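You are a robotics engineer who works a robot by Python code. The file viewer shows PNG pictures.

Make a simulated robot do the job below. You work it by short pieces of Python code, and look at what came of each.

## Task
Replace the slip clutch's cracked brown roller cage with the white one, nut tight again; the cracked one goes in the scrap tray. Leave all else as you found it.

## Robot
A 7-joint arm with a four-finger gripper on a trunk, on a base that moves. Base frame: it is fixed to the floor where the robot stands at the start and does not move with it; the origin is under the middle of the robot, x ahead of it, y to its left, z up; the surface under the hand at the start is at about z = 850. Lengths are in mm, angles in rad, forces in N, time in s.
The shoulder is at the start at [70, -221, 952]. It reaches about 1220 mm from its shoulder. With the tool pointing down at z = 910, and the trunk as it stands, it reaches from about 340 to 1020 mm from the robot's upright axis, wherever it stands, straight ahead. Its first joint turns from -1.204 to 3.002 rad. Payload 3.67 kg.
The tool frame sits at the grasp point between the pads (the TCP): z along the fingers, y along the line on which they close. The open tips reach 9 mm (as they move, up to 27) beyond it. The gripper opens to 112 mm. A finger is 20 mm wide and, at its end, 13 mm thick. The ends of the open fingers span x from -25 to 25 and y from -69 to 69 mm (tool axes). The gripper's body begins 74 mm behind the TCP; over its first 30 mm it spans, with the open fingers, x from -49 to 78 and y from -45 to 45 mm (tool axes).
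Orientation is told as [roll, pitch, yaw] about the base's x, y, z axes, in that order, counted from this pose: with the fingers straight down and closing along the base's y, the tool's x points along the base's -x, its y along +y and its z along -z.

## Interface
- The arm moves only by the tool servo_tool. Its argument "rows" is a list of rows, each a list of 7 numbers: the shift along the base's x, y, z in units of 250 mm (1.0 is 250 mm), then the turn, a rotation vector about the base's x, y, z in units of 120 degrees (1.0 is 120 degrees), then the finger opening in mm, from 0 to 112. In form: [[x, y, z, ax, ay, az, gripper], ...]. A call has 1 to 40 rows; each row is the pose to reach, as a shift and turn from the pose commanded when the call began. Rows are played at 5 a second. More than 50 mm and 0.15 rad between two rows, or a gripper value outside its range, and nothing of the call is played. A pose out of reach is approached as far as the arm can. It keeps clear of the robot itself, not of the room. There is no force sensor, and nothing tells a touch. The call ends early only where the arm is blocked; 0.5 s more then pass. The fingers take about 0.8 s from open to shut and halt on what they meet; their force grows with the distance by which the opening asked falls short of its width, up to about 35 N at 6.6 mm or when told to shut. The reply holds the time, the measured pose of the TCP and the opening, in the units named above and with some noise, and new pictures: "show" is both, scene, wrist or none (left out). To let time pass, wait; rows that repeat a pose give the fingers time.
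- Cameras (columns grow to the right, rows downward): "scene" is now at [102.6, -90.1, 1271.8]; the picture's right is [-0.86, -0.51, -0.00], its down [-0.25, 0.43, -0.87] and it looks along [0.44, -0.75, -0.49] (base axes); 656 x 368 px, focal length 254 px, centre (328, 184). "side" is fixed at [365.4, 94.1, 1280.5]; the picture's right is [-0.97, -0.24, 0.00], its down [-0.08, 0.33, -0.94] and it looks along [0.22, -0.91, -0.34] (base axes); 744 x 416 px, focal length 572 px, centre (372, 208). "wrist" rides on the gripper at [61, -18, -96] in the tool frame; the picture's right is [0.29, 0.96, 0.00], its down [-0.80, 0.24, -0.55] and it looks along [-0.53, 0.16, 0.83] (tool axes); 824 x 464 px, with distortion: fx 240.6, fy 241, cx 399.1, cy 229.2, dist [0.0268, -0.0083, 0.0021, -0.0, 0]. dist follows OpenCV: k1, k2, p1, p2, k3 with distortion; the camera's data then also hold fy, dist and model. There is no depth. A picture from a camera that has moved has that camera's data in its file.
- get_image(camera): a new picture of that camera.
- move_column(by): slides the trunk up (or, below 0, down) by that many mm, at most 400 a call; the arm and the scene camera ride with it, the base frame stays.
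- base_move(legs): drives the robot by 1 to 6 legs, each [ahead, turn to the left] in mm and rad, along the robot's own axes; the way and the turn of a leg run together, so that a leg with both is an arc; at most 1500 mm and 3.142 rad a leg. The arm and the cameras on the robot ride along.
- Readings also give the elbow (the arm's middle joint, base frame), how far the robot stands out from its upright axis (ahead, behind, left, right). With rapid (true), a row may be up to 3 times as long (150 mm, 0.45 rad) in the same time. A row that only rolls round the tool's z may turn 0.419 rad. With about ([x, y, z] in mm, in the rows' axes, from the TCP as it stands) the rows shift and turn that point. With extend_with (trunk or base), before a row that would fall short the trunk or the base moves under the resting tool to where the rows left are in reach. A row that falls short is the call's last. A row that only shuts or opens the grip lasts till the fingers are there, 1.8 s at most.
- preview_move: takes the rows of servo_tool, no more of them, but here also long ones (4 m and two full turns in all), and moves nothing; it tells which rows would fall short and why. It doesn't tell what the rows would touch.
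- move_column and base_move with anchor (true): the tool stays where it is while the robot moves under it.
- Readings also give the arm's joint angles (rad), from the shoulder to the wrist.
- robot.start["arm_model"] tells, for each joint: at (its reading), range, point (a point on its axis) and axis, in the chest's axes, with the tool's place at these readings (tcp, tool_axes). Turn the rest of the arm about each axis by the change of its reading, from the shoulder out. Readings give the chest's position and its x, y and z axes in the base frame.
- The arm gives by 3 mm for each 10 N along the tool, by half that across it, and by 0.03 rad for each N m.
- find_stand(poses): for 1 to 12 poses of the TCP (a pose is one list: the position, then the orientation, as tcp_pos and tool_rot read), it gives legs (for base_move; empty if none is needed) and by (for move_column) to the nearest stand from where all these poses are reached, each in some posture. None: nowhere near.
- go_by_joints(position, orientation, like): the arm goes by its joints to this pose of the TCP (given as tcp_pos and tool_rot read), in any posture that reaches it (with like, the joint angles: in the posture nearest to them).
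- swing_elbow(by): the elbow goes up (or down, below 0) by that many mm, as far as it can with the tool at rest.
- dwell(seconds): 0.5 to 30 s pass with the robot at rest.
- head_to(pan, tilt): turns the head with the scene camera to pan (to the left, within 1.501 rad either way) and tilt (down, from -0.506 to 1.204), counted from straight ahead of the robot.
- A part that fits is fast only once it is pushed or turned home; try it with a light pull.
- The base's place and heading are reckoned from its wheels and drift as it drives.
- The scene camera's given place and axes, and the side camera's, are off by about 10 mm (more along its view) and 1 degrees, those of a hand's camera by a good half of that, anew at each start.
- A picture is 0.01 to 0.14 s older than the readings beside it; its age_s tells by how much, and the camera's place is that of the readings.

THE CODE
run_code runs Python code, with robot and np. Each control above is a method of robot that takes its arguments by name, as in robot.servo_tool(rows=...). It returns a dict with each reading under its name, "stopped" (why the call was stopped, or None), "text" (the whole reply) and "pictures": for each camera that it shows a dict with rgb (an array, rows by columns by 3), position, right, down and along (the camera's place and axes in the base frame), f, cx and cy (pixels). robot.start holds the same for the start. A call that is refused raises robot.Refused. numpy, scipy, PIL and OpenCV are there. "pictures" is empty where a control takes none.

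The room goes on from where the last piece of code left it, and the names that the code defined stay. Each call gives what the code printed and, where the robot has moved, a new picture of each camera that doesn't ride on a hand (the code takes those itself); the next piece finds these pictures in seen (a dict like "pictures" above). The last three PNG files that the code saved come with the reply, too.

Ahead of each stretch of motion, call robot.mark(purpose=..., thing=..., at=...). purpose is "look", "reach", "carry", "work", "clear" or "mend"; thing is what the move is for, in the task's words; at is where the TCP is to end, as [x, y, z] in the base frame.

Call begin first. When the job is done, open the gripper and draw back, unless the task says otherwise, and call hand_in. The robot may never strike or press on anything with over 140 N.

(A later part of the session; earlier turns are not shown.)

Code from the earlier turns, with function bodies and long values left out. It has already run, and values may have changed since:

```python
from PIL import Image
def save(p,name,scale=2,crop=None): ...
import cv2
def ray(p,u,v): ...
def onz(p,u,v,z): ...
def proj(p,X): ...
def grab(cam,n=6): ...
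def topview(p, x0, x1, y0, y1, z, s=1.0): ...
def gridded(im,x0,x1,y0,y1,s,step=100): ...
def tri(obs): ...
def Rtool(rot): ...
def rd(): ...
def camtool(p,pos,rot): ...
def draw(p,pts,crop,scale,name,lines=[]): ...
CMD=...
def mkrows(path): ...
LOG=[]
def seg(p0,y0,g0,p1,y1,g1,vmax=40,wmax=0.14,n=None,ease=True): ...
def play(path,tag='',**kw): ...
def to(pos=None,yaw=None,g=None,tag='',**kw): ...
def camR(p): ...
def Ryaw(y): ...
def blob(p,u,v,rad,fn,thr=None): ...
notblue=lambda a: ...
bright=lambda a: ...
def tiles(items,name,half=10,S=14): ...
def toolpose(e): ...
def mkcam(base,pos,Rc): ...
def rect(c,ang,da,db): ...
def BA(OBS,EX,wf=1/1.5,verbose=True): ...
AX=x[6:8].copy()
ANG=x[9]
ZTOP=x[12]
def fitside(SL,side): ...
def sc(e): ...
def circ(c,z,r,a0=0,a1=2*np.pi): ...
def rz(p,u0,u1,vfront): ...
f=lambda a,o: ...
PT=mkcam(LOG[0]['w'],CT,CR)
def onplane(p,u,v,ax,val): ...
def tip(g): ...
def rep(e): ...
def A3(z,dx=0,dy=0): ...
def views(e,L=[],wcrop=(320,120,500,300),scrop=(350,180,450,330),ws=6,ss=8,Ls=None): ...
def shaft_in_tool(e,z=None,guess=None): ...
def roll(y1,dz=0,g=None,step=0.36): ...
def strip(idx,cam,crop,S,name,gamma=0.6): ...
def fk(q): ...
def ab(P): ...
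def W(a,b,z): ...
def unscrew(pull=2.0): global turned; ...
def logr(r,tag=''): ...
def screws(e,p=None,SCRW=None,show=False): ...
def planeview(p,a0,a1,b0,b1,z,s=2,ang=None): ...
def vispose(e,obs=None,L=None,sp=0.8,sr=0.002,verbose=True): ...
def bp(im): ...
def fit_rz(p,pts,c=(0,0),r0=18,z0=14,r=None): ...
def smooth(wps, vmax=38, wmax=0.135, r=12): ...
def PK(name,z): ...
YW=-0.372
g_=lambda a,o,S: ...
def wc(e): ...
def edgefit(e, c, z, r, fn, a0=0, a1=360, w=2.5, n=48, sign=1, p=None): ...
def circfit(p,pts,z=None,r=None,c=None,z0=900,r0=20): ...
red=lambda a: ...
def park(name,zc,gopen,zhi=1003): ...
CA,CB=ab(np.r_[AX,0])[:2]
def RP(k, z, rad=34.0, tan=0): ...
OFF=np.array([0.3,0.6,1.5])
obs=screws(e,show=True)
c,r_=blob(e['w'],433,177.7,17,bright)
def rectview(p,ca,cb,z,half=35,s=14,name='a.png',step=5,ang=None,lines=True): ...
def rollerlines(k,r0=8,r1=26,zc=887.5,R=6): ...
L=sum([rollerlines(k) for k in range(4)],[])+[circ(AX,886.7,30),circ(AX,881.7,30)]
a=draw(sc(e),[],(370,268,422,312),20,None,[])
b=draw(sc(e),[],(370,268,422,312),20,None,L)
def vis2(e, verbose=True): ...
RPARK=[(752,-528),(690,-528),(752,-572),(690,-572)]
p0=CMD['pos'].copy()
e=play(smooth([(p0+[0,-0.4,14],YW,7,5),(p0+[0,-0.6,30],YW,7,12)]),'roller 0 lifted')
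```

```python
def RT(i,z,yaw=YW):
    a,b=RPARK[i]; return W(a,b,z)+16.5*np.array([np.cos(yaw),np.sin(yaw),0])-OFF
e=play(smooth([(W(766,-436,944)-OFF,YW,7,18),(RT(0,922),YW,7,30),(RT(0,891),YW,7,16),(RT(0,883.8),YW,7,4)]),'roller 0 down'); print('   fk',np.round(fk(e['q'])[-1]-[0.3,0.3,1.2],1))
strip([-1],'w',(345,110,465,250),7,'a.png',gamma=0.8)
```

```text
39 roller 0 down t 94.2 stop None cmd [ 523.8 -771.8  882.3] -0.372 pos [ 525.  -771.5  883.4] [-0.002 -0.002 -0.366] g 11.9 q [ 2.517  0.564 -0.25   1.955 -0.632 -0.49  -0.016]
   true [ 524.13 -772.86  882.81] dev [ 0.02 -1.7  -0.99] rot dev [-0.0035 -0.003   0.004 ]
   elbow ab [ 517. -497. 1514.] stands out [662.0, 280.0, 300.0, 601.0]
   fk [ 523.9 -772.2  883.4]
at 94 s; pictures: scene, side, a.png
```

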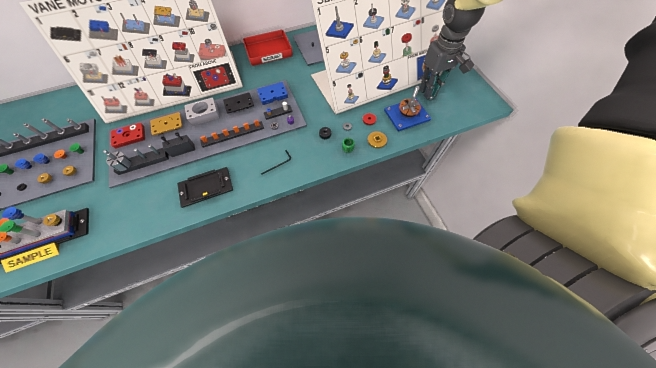

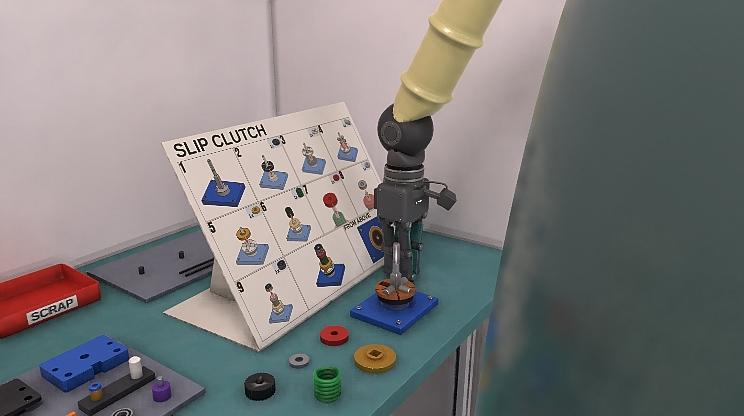

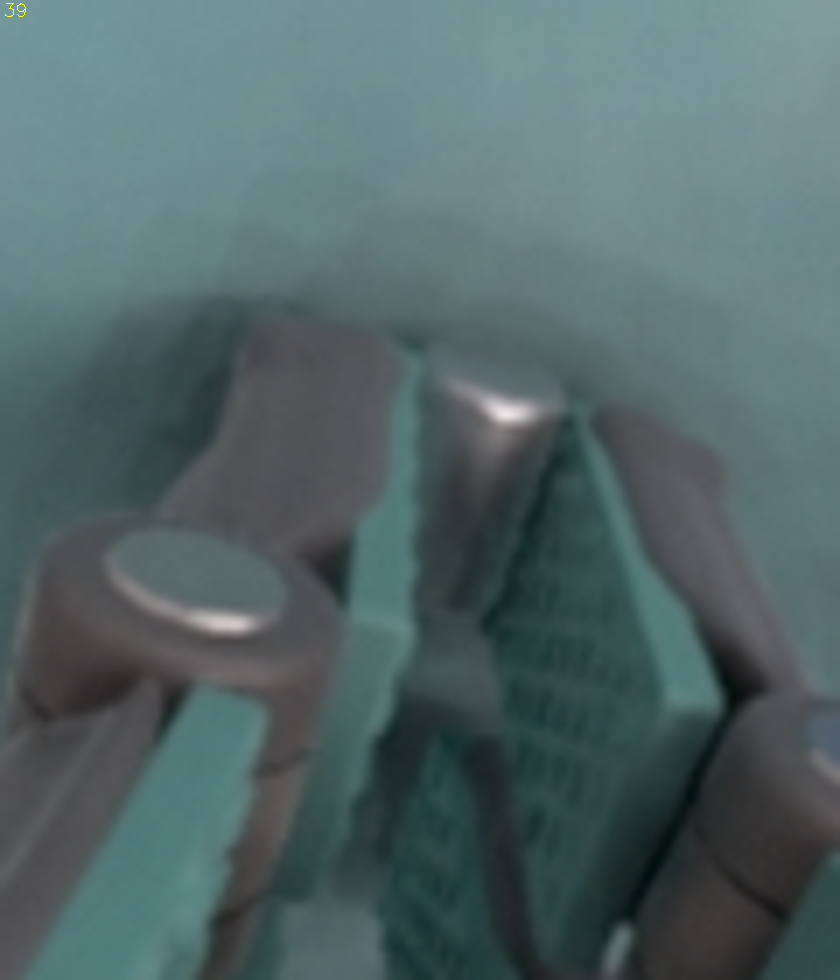

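```python
e=play([(RT(0,882.0),YW,7),(RT(0,880.7),YW,7)],'roller 0 touch'); print('   fk',np.round(fk(e['q'])[-1]-[0.3,0.3,1.2],1))
def toolroller(xc,zc,yc=0):
    th=np.linspace(0,2*np.pi,37)[:,None]
    return [np.array([xx,yc,zc])+6*(np.cos(th)*np.array([0,1,0])+np.sin(th)*np.array([0,0,1])) for xx in (xc-9,xc+9)]
p=dict(PT); p['rgb']=np.clip((e['w']['rgb']/255.)**0.7*255,0,255).astype(np.uint8)
a=draw(p,[],(385,145,445,215),12,None,[]); b=draw(p,[],(385,145,445,215),12,None,toolroller(16.5,25.5))
Image.fromarray(np.hstack([a,b])).save('a.png')
```

```text
40 roller 0 touch t 94.9 stop None cmd [ 523.8 -771.8  879.2] -0.372 pos [ 525.5 -771.1  881.5] [-0.004 -0.002 -0.366] g 11.9 q [ 2.513  0.564 -0.25   1.955 -0.632 -0.487 -0.016]
   true [ 524.46 -772.19  883.1 ] dev [ 0.35 -1.03  2.4 ] rot dev [-0.0002 -0.0032  0.0065]
   elbow ab [ 516. -506. 1514.] stands out [661.0, 280.0, 300.0, 601.0]
   fk [ 523.4 -772.   881.2]
at 95 s; pictures: scene, side, a.png
```

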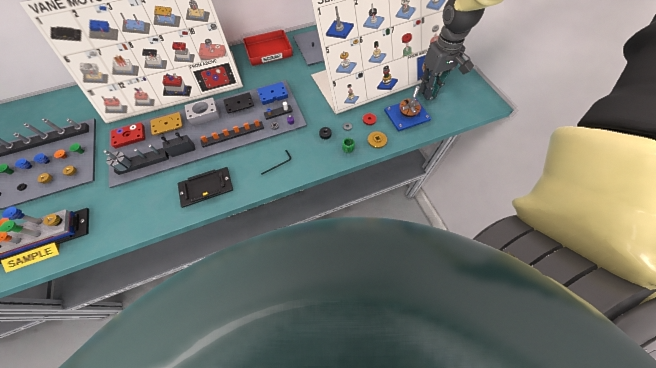

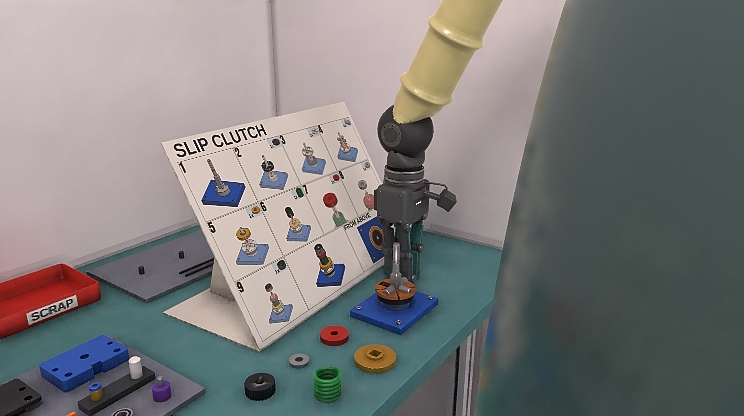

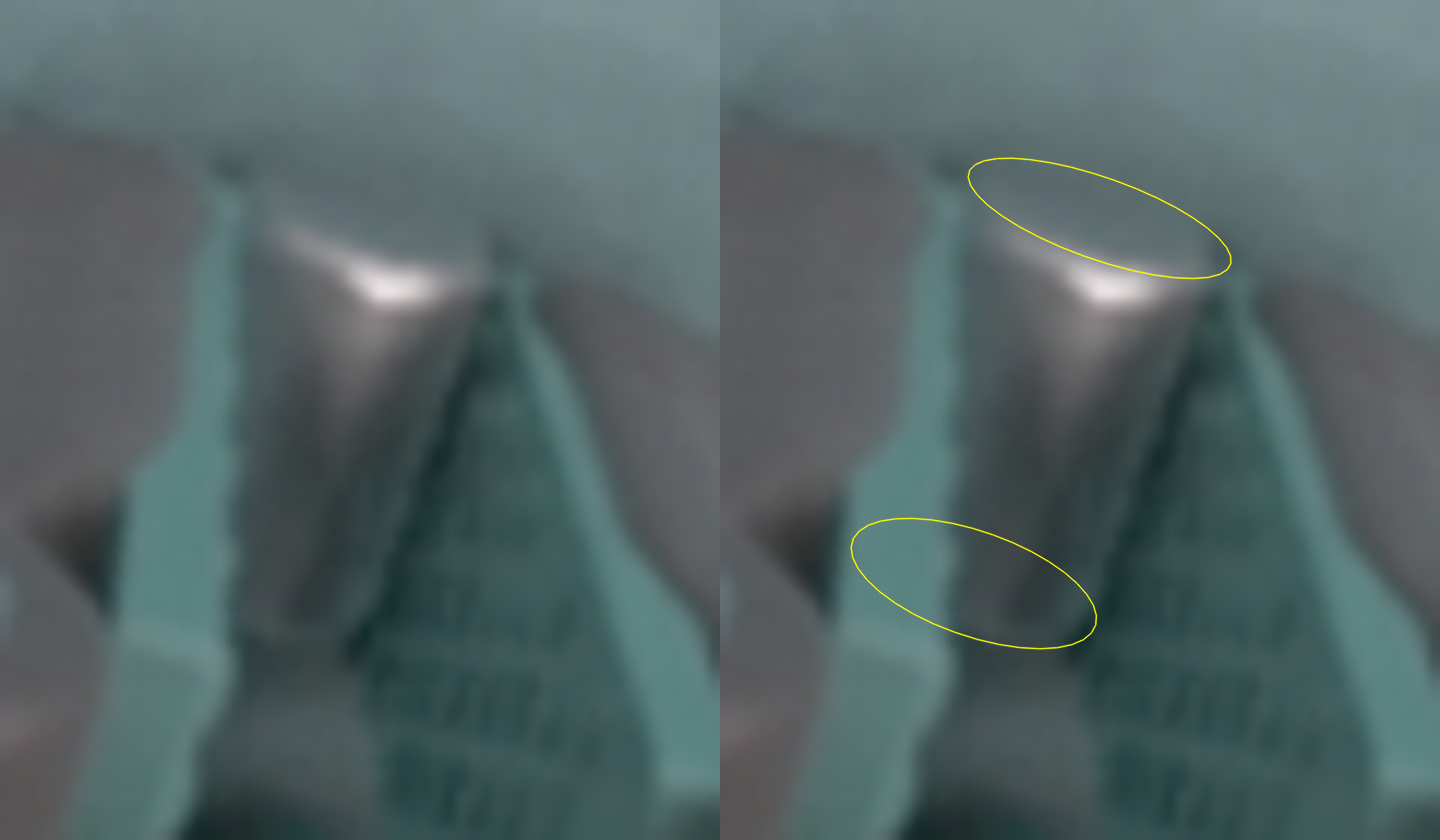

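```python
robot.mark(purpose='clear',thing='first roller',at=list(np.round(W(RPARK[0][0]+16,RPARK[0][1],905))))
p0=CMD['pos'].copy()
e=play([(p0+[0,0,0.4],YW,11),(p0+[0,0,0.4],YW,15),(p0+[0,0,0.4],YW,20)],'release roller 0')
import time
time.sleep(1.0); e2=dict(e); e2['w']=robot.get_image(camera='wrist')['pictures']['wrist']; LOG.append(e2)
strip([-3,-2,-1],'w',(375,140,455,220),7,'a.png',gamma=0.7)
```

```text
41 release roller 0 t 96.5 stop None cmd [ 523.8 -771.8  879.6] -0.372 pos [ 524.5 -770.7  880.3] [ 0.001  0.    -0.366] g 20.0 q [ 2.51   0.565 -0.248  1.955 -0.632 -0.487 -0.017]
   true [ 525.74 -770.92  881.2 ] dev [1.64 0.25 0.1 ] rot dev [-0.0005  0.      0.005 ]
   elbow ab [ 521. -503. 1510.] stands out [662.0, 280.0, 300.0, 602.0]
at 97 s; pictures: scene, side, a.png
```

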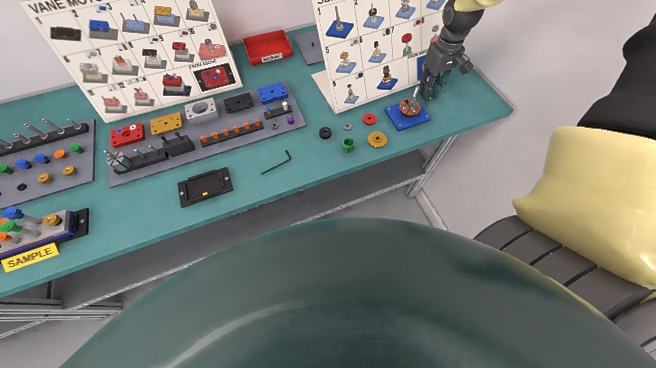

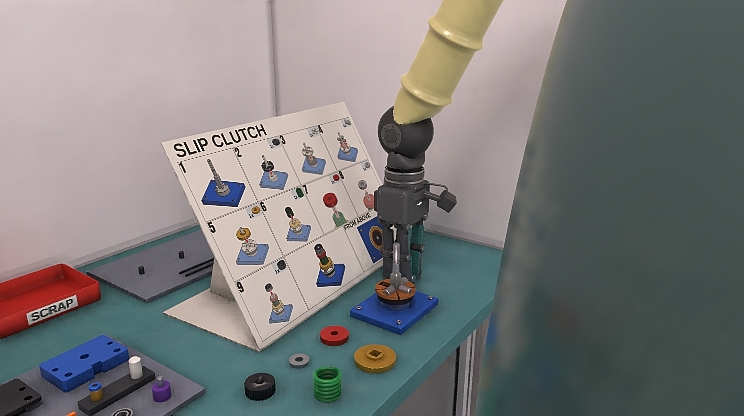

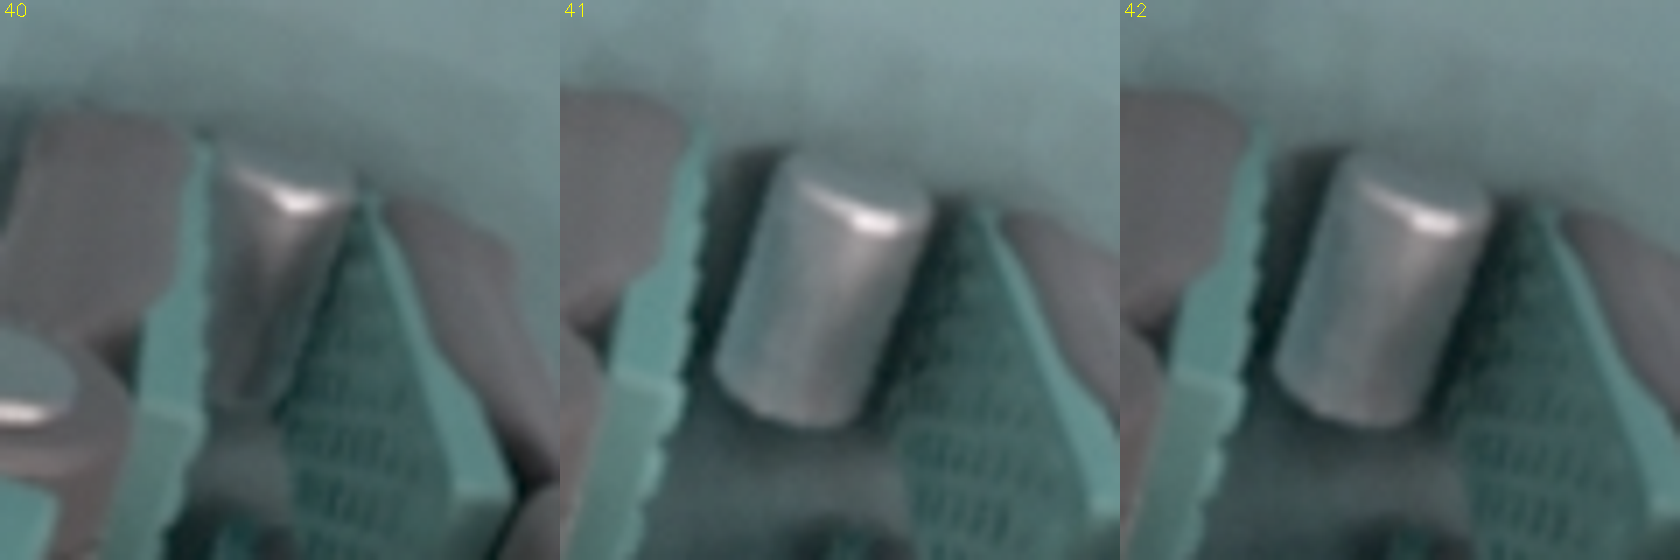

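```python
def fkp(e): return fk(e['q'])[-1]-[0.3,0.3,1.2]
def best(e):
    B=(toolpose(e)[0]+e['pos']+fkp(e))/3; print('   best',np.round(B,2),'ab',np.round(ab(B)-[CA,CB,0],2),'dev',np.round(B-e['cmd']-OFF,2)); return B
robot.mark(purpose='reach',thing='second roller',at=list(np.round(RP(2,915)+OFF)))
e=play(smooth([(RT(0,897),YW,20,10),(W(750,-526,925)-OFF,YW,20,25),(W(680,-495,934)-OFF,YW,20,32),(W(676,-436,934)-OFF,YW,20,28),(RP(2,928,34.5),YW,20,12)]),'over roller 2'); vis2(e); best(e)
views(e,[circ(AX,886.7,30)]+rollerlines(2),wcrop=(335,130,495,290),ws=6,Ls=[],scrop=(340,220,480,340),ss=8)
```

```text
43 over roller 2 t 98.8 stop None cmd [ 480.7 -646.7  926.5] -0.372 pos [ 481.4 -645.4  925.8] [-0.001  0.002 -0.366] g 20.0 q [ 2.658  0.393 -0.284  2.264 -0.611 -0.354  0.101]
   true [ 480.96 -645.95  926.84] dev [-0.05  0.19 -1.16] rot dev [0.0003 0.0009 0.0049]
   elbow ab [ 489. -425. 1588.] stands out [575.0, 280.0, 300.0, 514.0]
   vis [3] [ 480.79 -644.98  926.  ] dev [-0.22  1.16 -2.  ] rot [0.0004 0.0012 0.0035] cost 0.6
   best [ 481.05 -645.4   926.16] ab [-34.73   0.71 926.16] dev [ 0.05  0.74 -1.84]
at 99 s; pictures: scene, side, a.png, b.png
```

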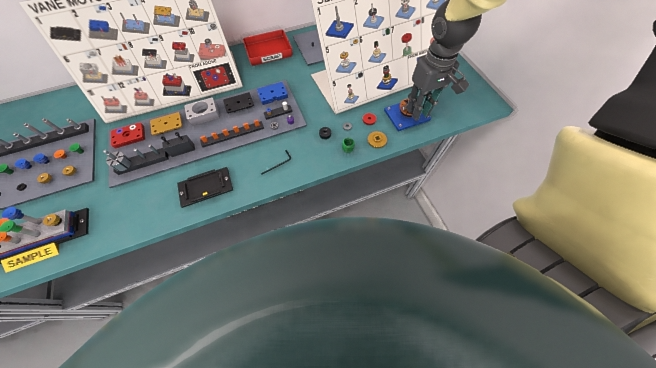

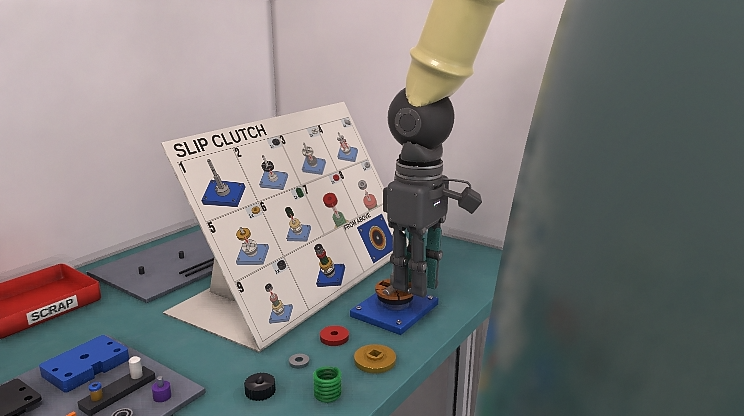

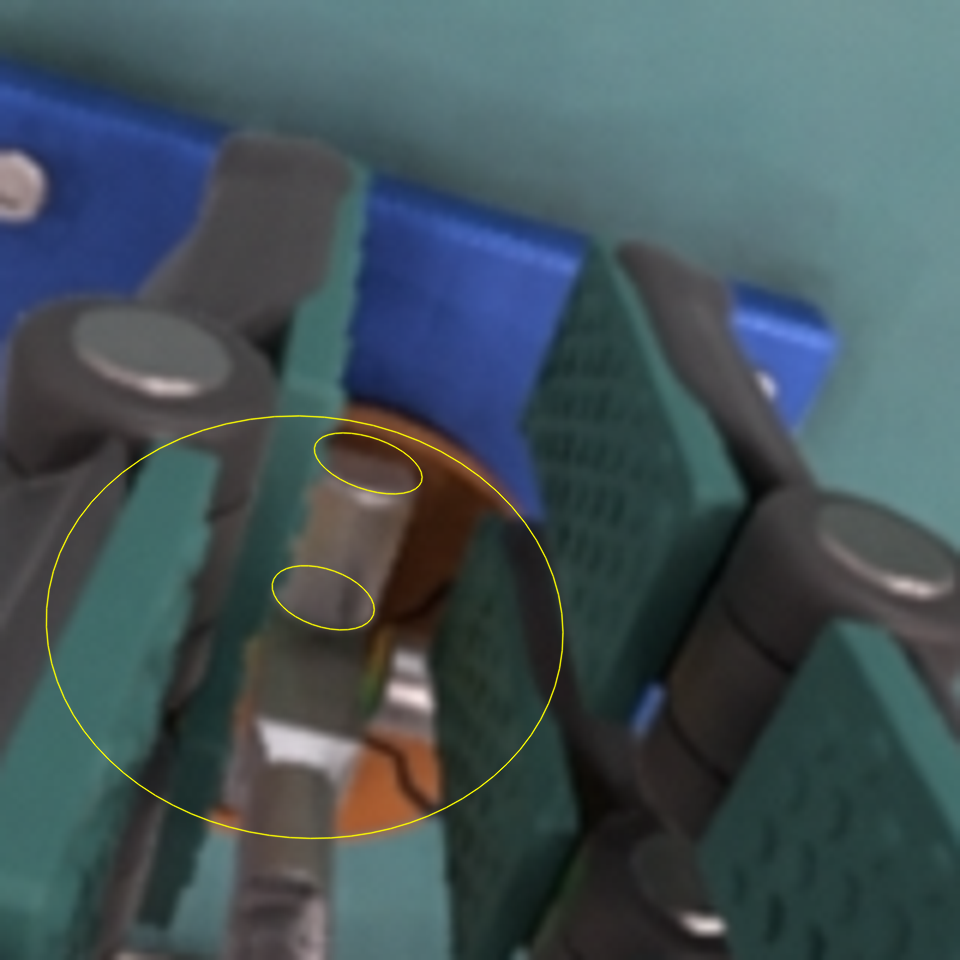

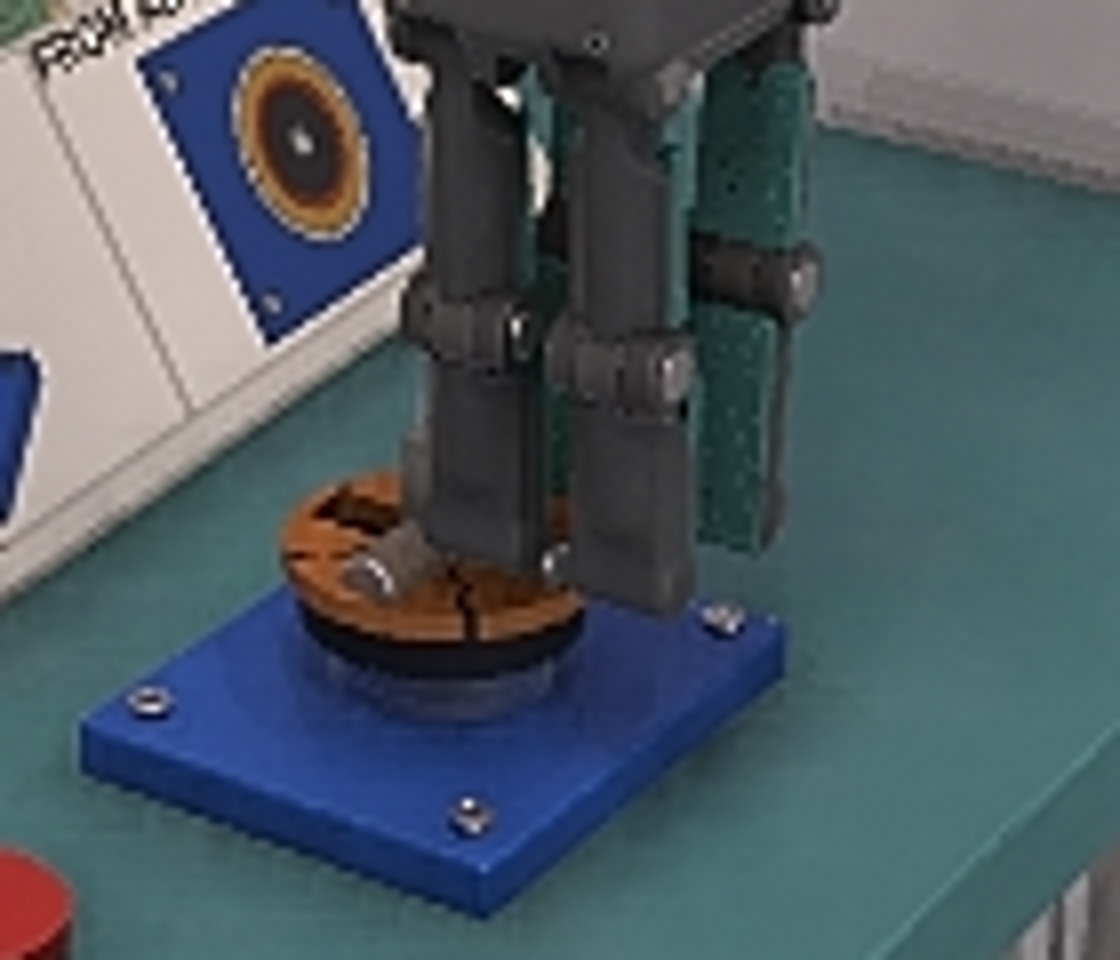

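```python
e=play(smooth([(RP(2,914.0,34.2,0.5),YW,20,6)]),'at roller 2'); best(e)
e=play([(CMD['pos'].copy(),YW,7)],'grip roller 2'); best(e)
robot.mark(purpose='carry',thing='second roller to the bench',at=list(np.round(W(RPARK[1][0]-16,RPARK[1][1],882))))
p0=CMD['pos'].copy()
e=play(smooth([(p0+[0,-0.4,12],YW,7,5),(p0+[0,-0.6,26],YW,7,12)]),'roller 2 lifted'); best(e)
save(e['w'],'a.png',2); strip([-2,-1],'s',(360,240,440,320),10,'b.png',gamma=0.8)
```

```text
44 at roller 2 t 99.5 stop None cmd [ 480.8 -647.3  912.5] -0.372 pos [ 481.1 -646.1  916.6] [-0.001 -0.002 -0.366] g 20.0 q [ 2.635  0.396 -0.286  2.258 -0.614 -0.332  0.101]
   true [ 481.59 -647.28  917.17] dev [ 0.49 -0.57  3.17] rot dev [-0.0004 -0.0027  0.0021]
   elbow ab [ 497. -424. 1583.] stands out [575.0, 280.0, 300.0, 515.0]
   best [ 481.33 -647.    916.54] ab [-33.88  -0.68 916.54] dev [ 0.23 -0.29  2.54]
45 grip roller 2 t 100.3 stop None cmd [ 480.8 -647.3  912.5] -0.372 pos [ 480.5 -646.7  915.1] [ 0.003 -0.006 -0.368] g 12.2 q [ 2.635  0.398 -0.288  2.26  -0.614 -0.326  0.099]
   true [ 482.28 -647.13  916.09] dev [ 1.17 -0.42  2.09] rot dev [-0.0014 -0.0077  0.0044]
   elbow ab [ 497. -425. 1580.] stands out [574.0, 280.0, 300.0, 516.0]
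   best [ 481.16 -647.1   915.39] ab [-34.    -0.84 915.39] dev [ 0.06 -0.39  1.39]
46 roller 2 lifted t 101.5 stop None cmd [ 480.8 -647.9  938.5] -0.372 pos [ 480.9 -646.6  939.1] [ 0.004 -0.001 -0.367] g 12.2 q [ 2.693  0.408 -0.286  2.262 -0.618 -0.386  0.099]
   true [ 481.05 -647.57  939.26] dev [-0.05 -0.26 -0.74] rot dev [ 0.0017 -0.0043  0.0039]
   elbow ab [ 476. -429. 1594.] stands out [576.0, 280.0, 300.0, 521.0]
   best [ 480.88 -647.32  939.09] ab [-34.19  -1.15 939.09] dev [-0.23 -0.01 -0.91]
at 101 s; pictures: scene, side, a.png, b.png
```

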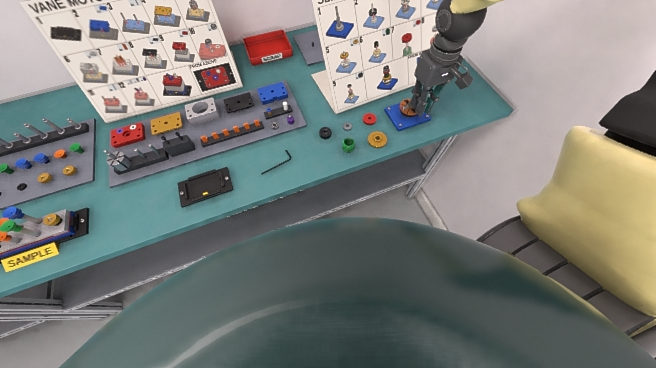

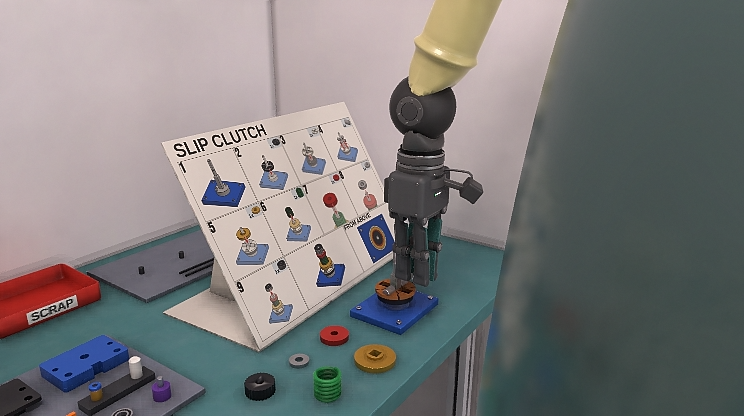

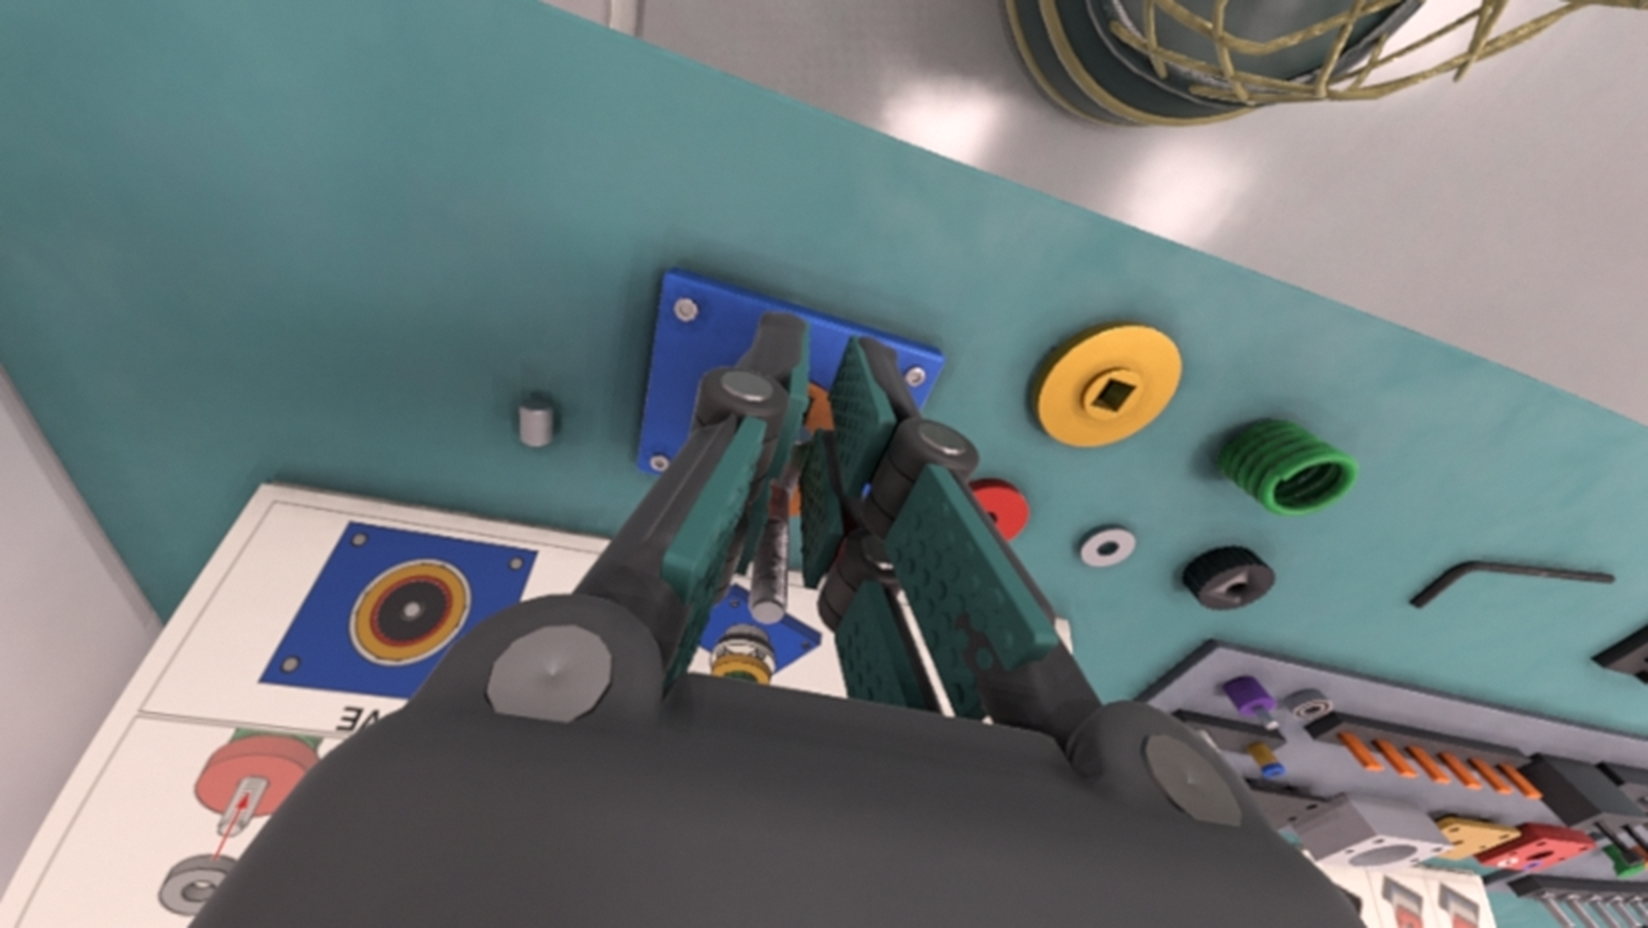

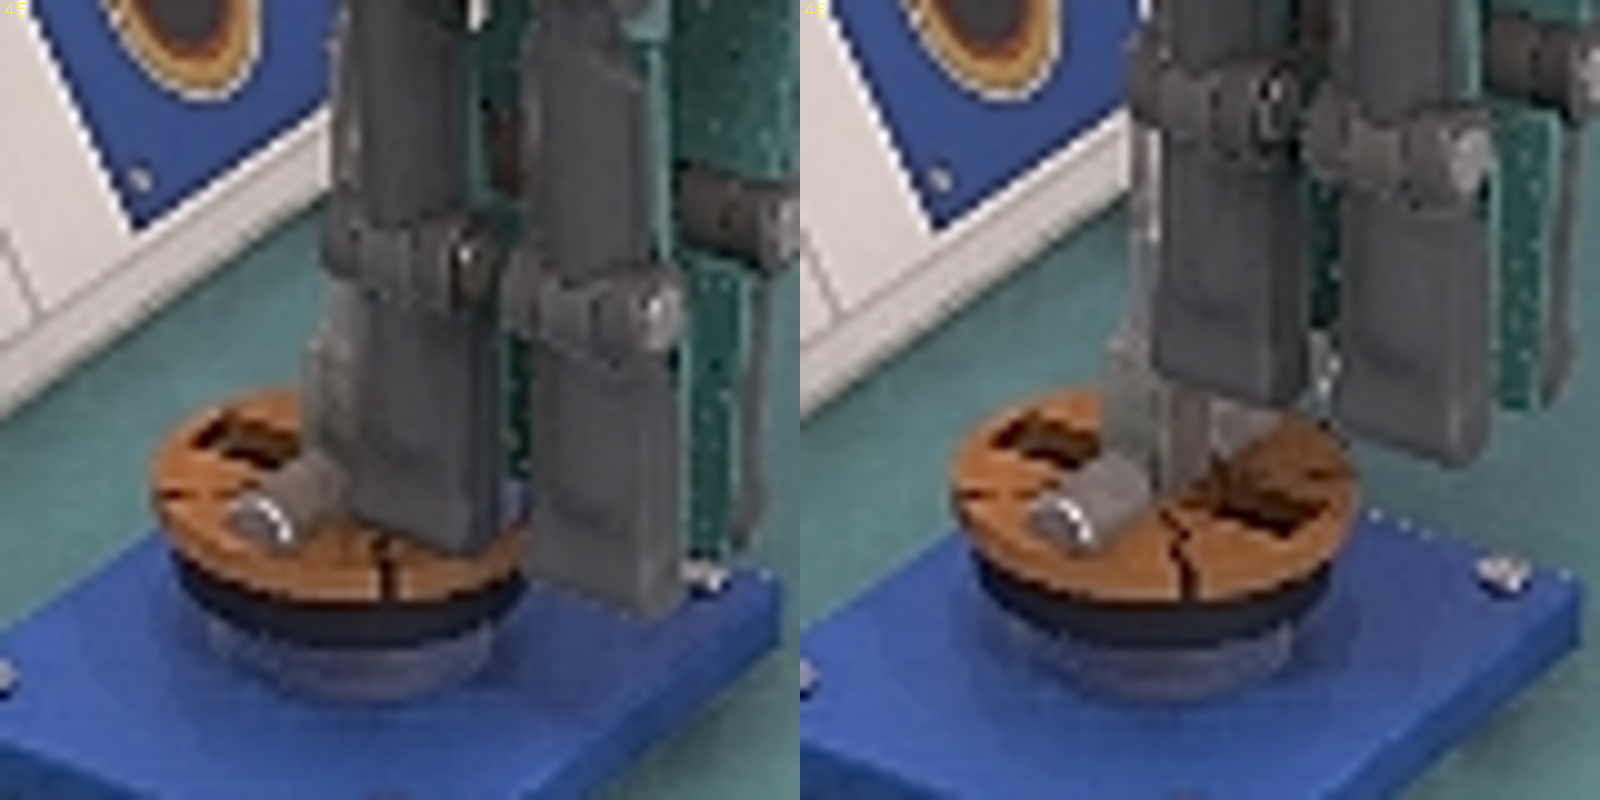

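```python
print('roller0 at',np.round(ab(onz(wc(e),267.5,209.5,856.7)),1))
def RTf(i,z): a,b=RPARK[i]; return W(a-16.5,b,z)-OFF
e=play(smooth([(W(674,-440,938)-OFF,YW,7,18),(RTf(1,918),YW,7,30),(RTf(1,889),YW,7,16),(RTf(1,881.0),YW,7,4)]),'roller 2 down'); best(e)
robot.mark(purpose='clear',thing='second roller',at=list(np.round(RTf(1,905)+OFF)))
p0=CMD['pos'].copy()
e=play([(p0+[0,0,0.4],YW,11),(p0+[0,0,0.4],YW,15),(p0+[0,0,0.4],YW,20)],'release roller 2'); best(e)
strip([-2,-1],'w',(355,170,455,270),7,'a.png',gamma=0.7)
```

```text
roller0 at [ 750.6 -526.7  856.7]
47 roller 2 down t 103.3 stop None cmd [ 435.3 -737.2  879.5] -0.372 pos [ 436.1 -736.5  881.4] [ 0.001 -0.003 -0.364] g 12.2 q [ 2.625  0.56  -0.407  2.147 -0.696 -0.358 -0.019]
   true [ 436.7  -736.69  881.69] dev [ 1.1  -0.05  0.69] rot dev [ 0.0007 -0.0078  0.0067]
   elbow ab [ 477. -501. 1543.] stands out [564.0, 280.0, 300.0, 606.0]
   best [ 435.98 -736.83  881.58] ab [ -43.49 -100.86  881.58] dev [ 0.38 -0.19  0.58]
48 release roller 2 t 104.9 stop None cmd [ 435.3 -737.2  879.9] -0.372 pos [ 435.8 -736.7  879.8] [ 0.004  0.003 -0.372] g 20.1 q [ 2.621  0.56  -0.405  2.143 -0.691 -0.363 -0.017]
   true [ 436.29 -737.79  881.02] dev [ 0.69 -1.15 -0.38] rot dev [ 0.006  -0.0007  0.0002]
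   elbow ab [ 479. -505. 1541.] stands out [565.0, 280.0, 300.0, 607.0]
   best [ 435.84 -737.47  880.52] ab [ -43.39 -101.5   880.52] dev [ 0.24 -0.83 -0.88]
at 105 s; pictures: scene, side, a.png
```

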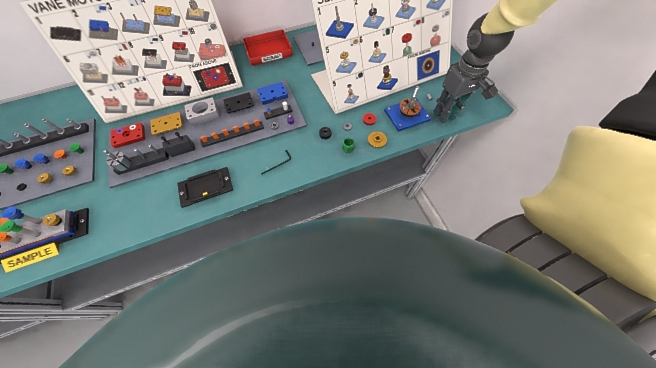

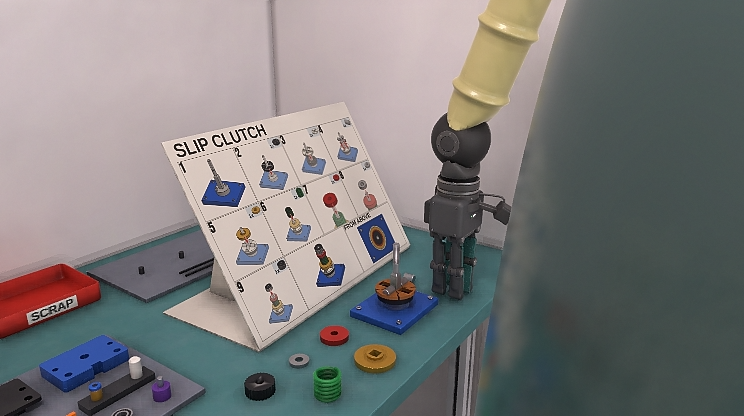

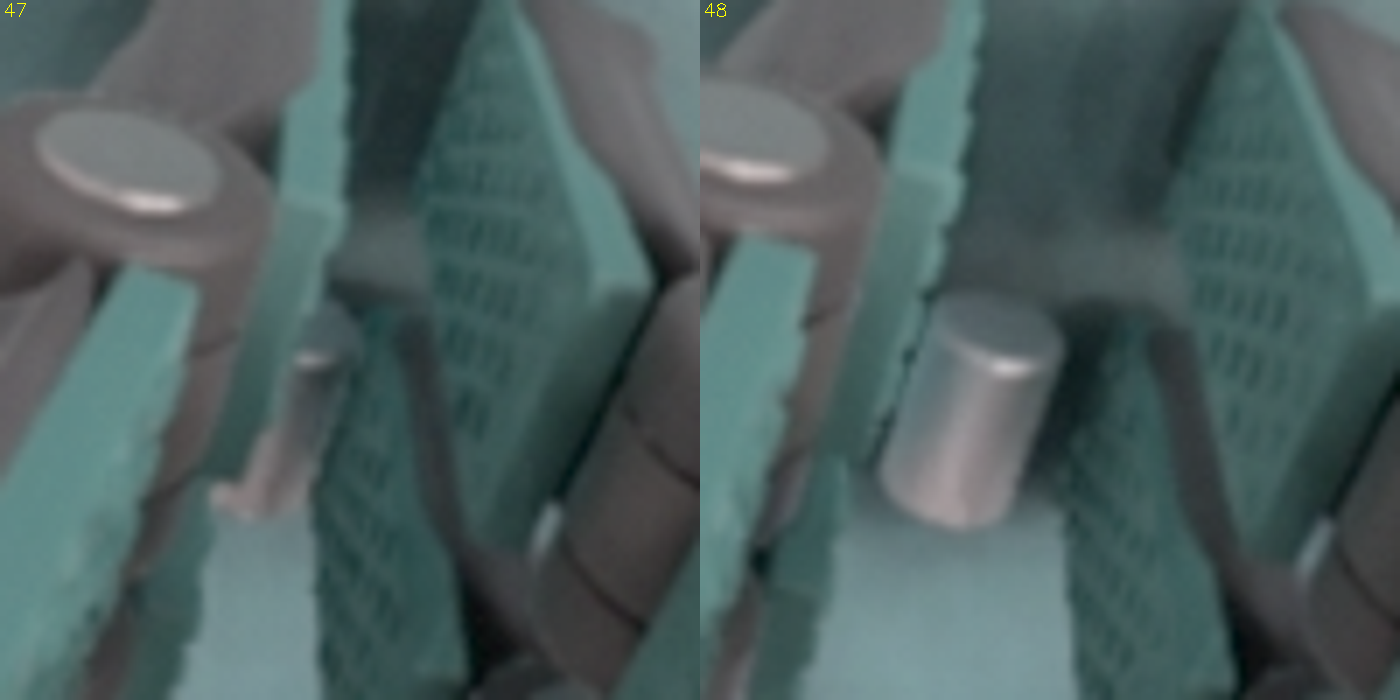

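```python
Y3=YW-np.pi/2
robot.mark(purpose='reach',thing='third roller',at=list(np.round(RP(3,915)+OFF)))
e=play(smooth([(RTf(1,897),YW,20,10),(W(680,-525,925)-OFF,YW-0.35,20,25),(W(712,-490,936)-OFF,Y3+0.2,20,32),(W(717,-472,933)-OFF,Y3,20,20),(RP(3,928,34.5),Y3,20,10)]),'over roller 3'); vis2(e); best(e)
views(e,[circ(AX,886.7,30)]+rollerlines(3),wcrop=(335,70,495,230),ws=6,Ls=[],scrop=(340,220,480,340),ss=8)
```

```text
49 over roller 3 t 108.2 stop None cmd [ 500.3 -691.4  926.5] -1.943 pos [ 501.3 -690.5  926.2] [-0.004  0.001 -1.942] g 20.1 q [ 2.557  0.236 -0.398  2.152  0.096 -0.372  0.991]
   true [ 500.57 -691.49  927.51] dev [-0.04 -0.68 -0.49] rot dev [ 0.0032  0.0019 -0.0027]
   elbow ab [ 544. -352. 1586.] stands out [622.0, 280.0, 300.0, 527.0]
   vis [] [ 500.93 -691.    926.85] dev [ 0.32 -0.18 -1.15] rot [ 0.0019  0.0017 -0.0006] cost 0.0
   best [ 500.61 -691.    926.55] ab [  0.07 -34.67 926.55] dev [ 0.   -0.18 -1.45]
at 108 s; pictures: scene, side, a.png, b.png
```

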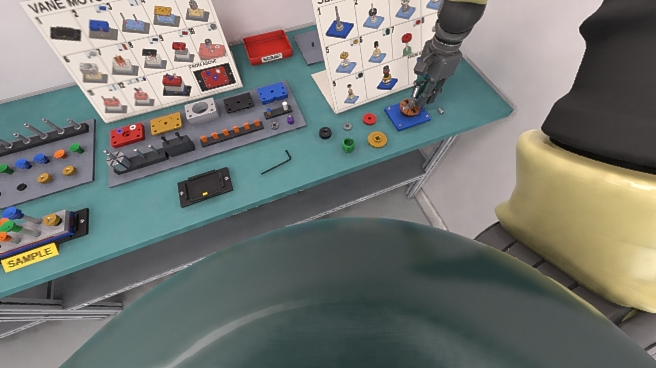

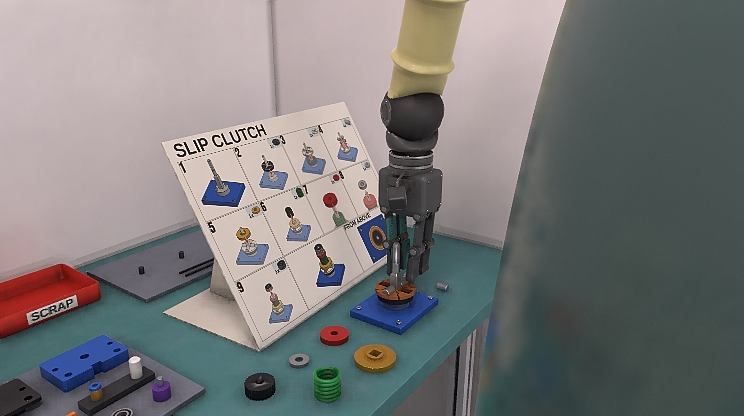

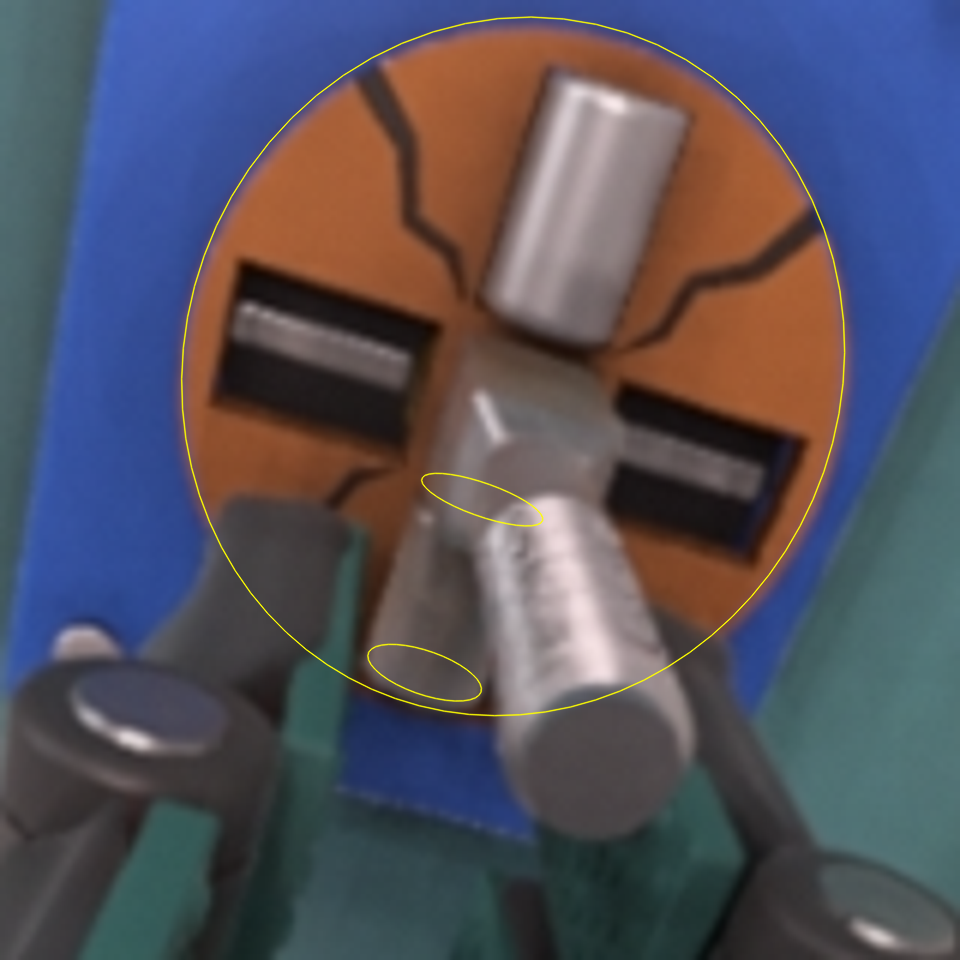

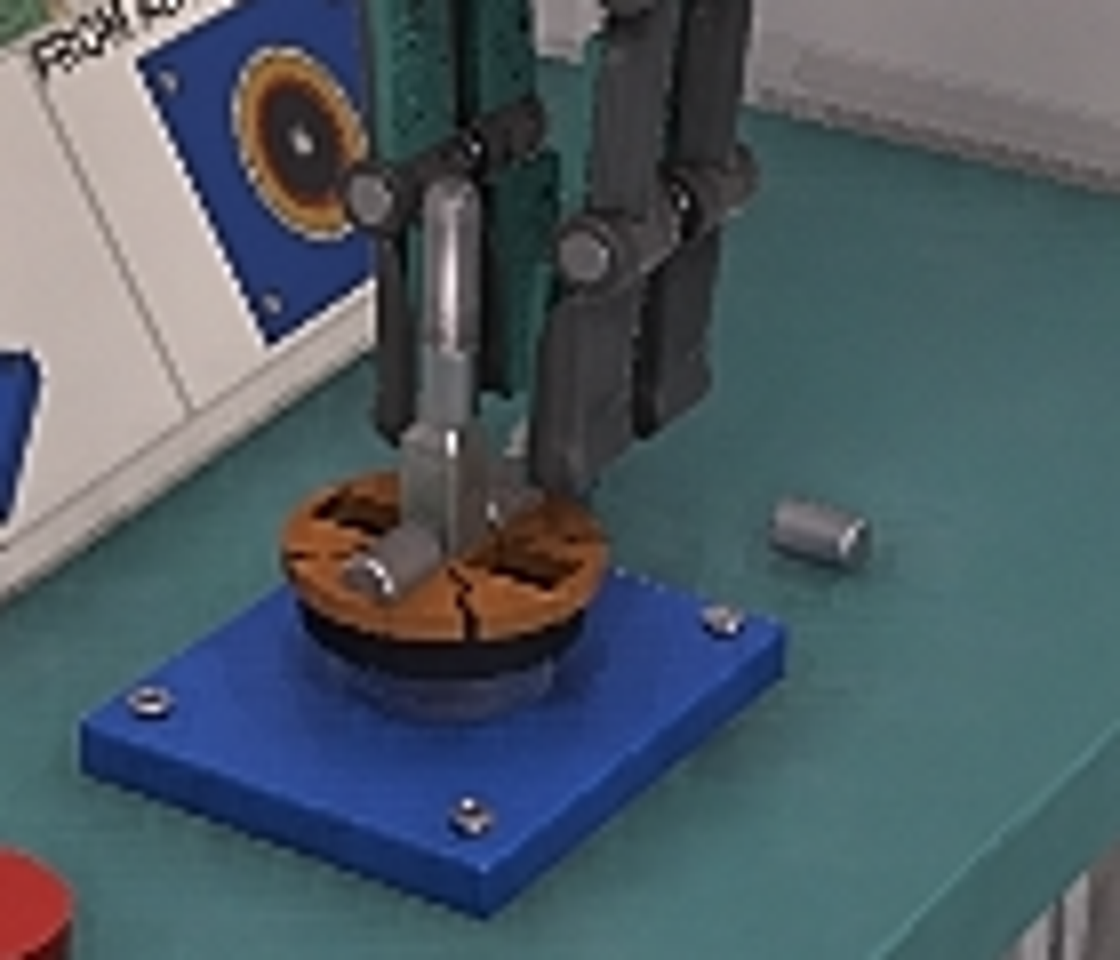

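```python
e=play(smooth([(RP(3,914.3,34.3,0),Y3,20,6)]),'at roller 3'); best(e)
e=play([(CMD['pos'].copy(),Y3,7)],'grip roller 3'); best(e)
robot.mark(purpose='carry',thing='third roller to the bench',at=list(np.round(RT(2,882)+OFF)))
p0=CMD['pos'].copy()
e=play(smooth([(p0+[0,-0.4,12],Y3,7,5),(p0+[0,-0.6,26],Y3,7,12)]),'roller 3 lifted'); best(e)
strip([-2,-1],'w',(335,70,495,230),5,'a.png',gamma=0.8); strip([-2,-1],'s',(360,240,440,320),10,'b.png',gamma=0.8)
```

```text
50 at roller 3 t 109.0 stop None cmd [ 500.4 -691.2  912.8] -1.943 pos [ 501.  -691.9  916. ] [-0.004  0.005 -1.943] g 20.1 q [ 2.538  0.246 -0.393  2.147  0.098 -0.356  0.988]
   true [ 501.04 -692.07  916.67] dev [ 0.36 -1.44  2.37] rot dev [ 0.0036 -0.0012  0.0002]
   elbow ab [ 552. -356. 1574.] stands out [622.0, 280.0, 300.0, 528.0]
   best [ 500.85 -692.11  916.12] ab [  0.7  -35.62 916.12] dev [ 0.17 -1.48  1.82]
51 grip roller 3 t 110.0 stop None cmd [ 500.4 -691.2  912.8] -1.943 pos [ 502.  -690.8  915.9] [-0.002  0.003 -1.943] g 11.5 q [ 2.538  0.244 -0.391  2.149  0.099 -0.353  0.988]
   true [ 502.13 -691.86  917.44] dev [ 1.45 -1.23  3.14] rot dev [ 0.0026  0.0014 -0.0009]
   elbow ab [ 552. -357. 1574.] stands out [622.0, 280.0, 300.0, 527.0]
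   best [ 501.8  -691.25  916.34] ab [  1.27 -34.47 916.34] dev [ 1.12 -0.62  2.04]
52 roller 3 lifted t 111.3 stop None cmd [ 500.4 -691.8  938.8] -1.943 pos [ 500.7 -690.4  940.2] [-0.004  0.    -1.941] g 11.5 q [ 2.58   0.222 -0.407  2.154  0.099 -0.394  0.988]
   true [ 500.49 -691.56  941.33] dev [-0.2  -0.33  1.03] rot dev [-0.0004  0.0017  0.0006]
   elbow ab [ 536. -342. 1589.] stands out [622.0, 280.0, 300.0, 526.0]
   best [ 500.32 -691.21  940.38] ab [ -0.13 -34.97 940.38] dev [-0.37  0.02  0.08]
at 111 s; pictures: scene, side, a.png, b.png
```

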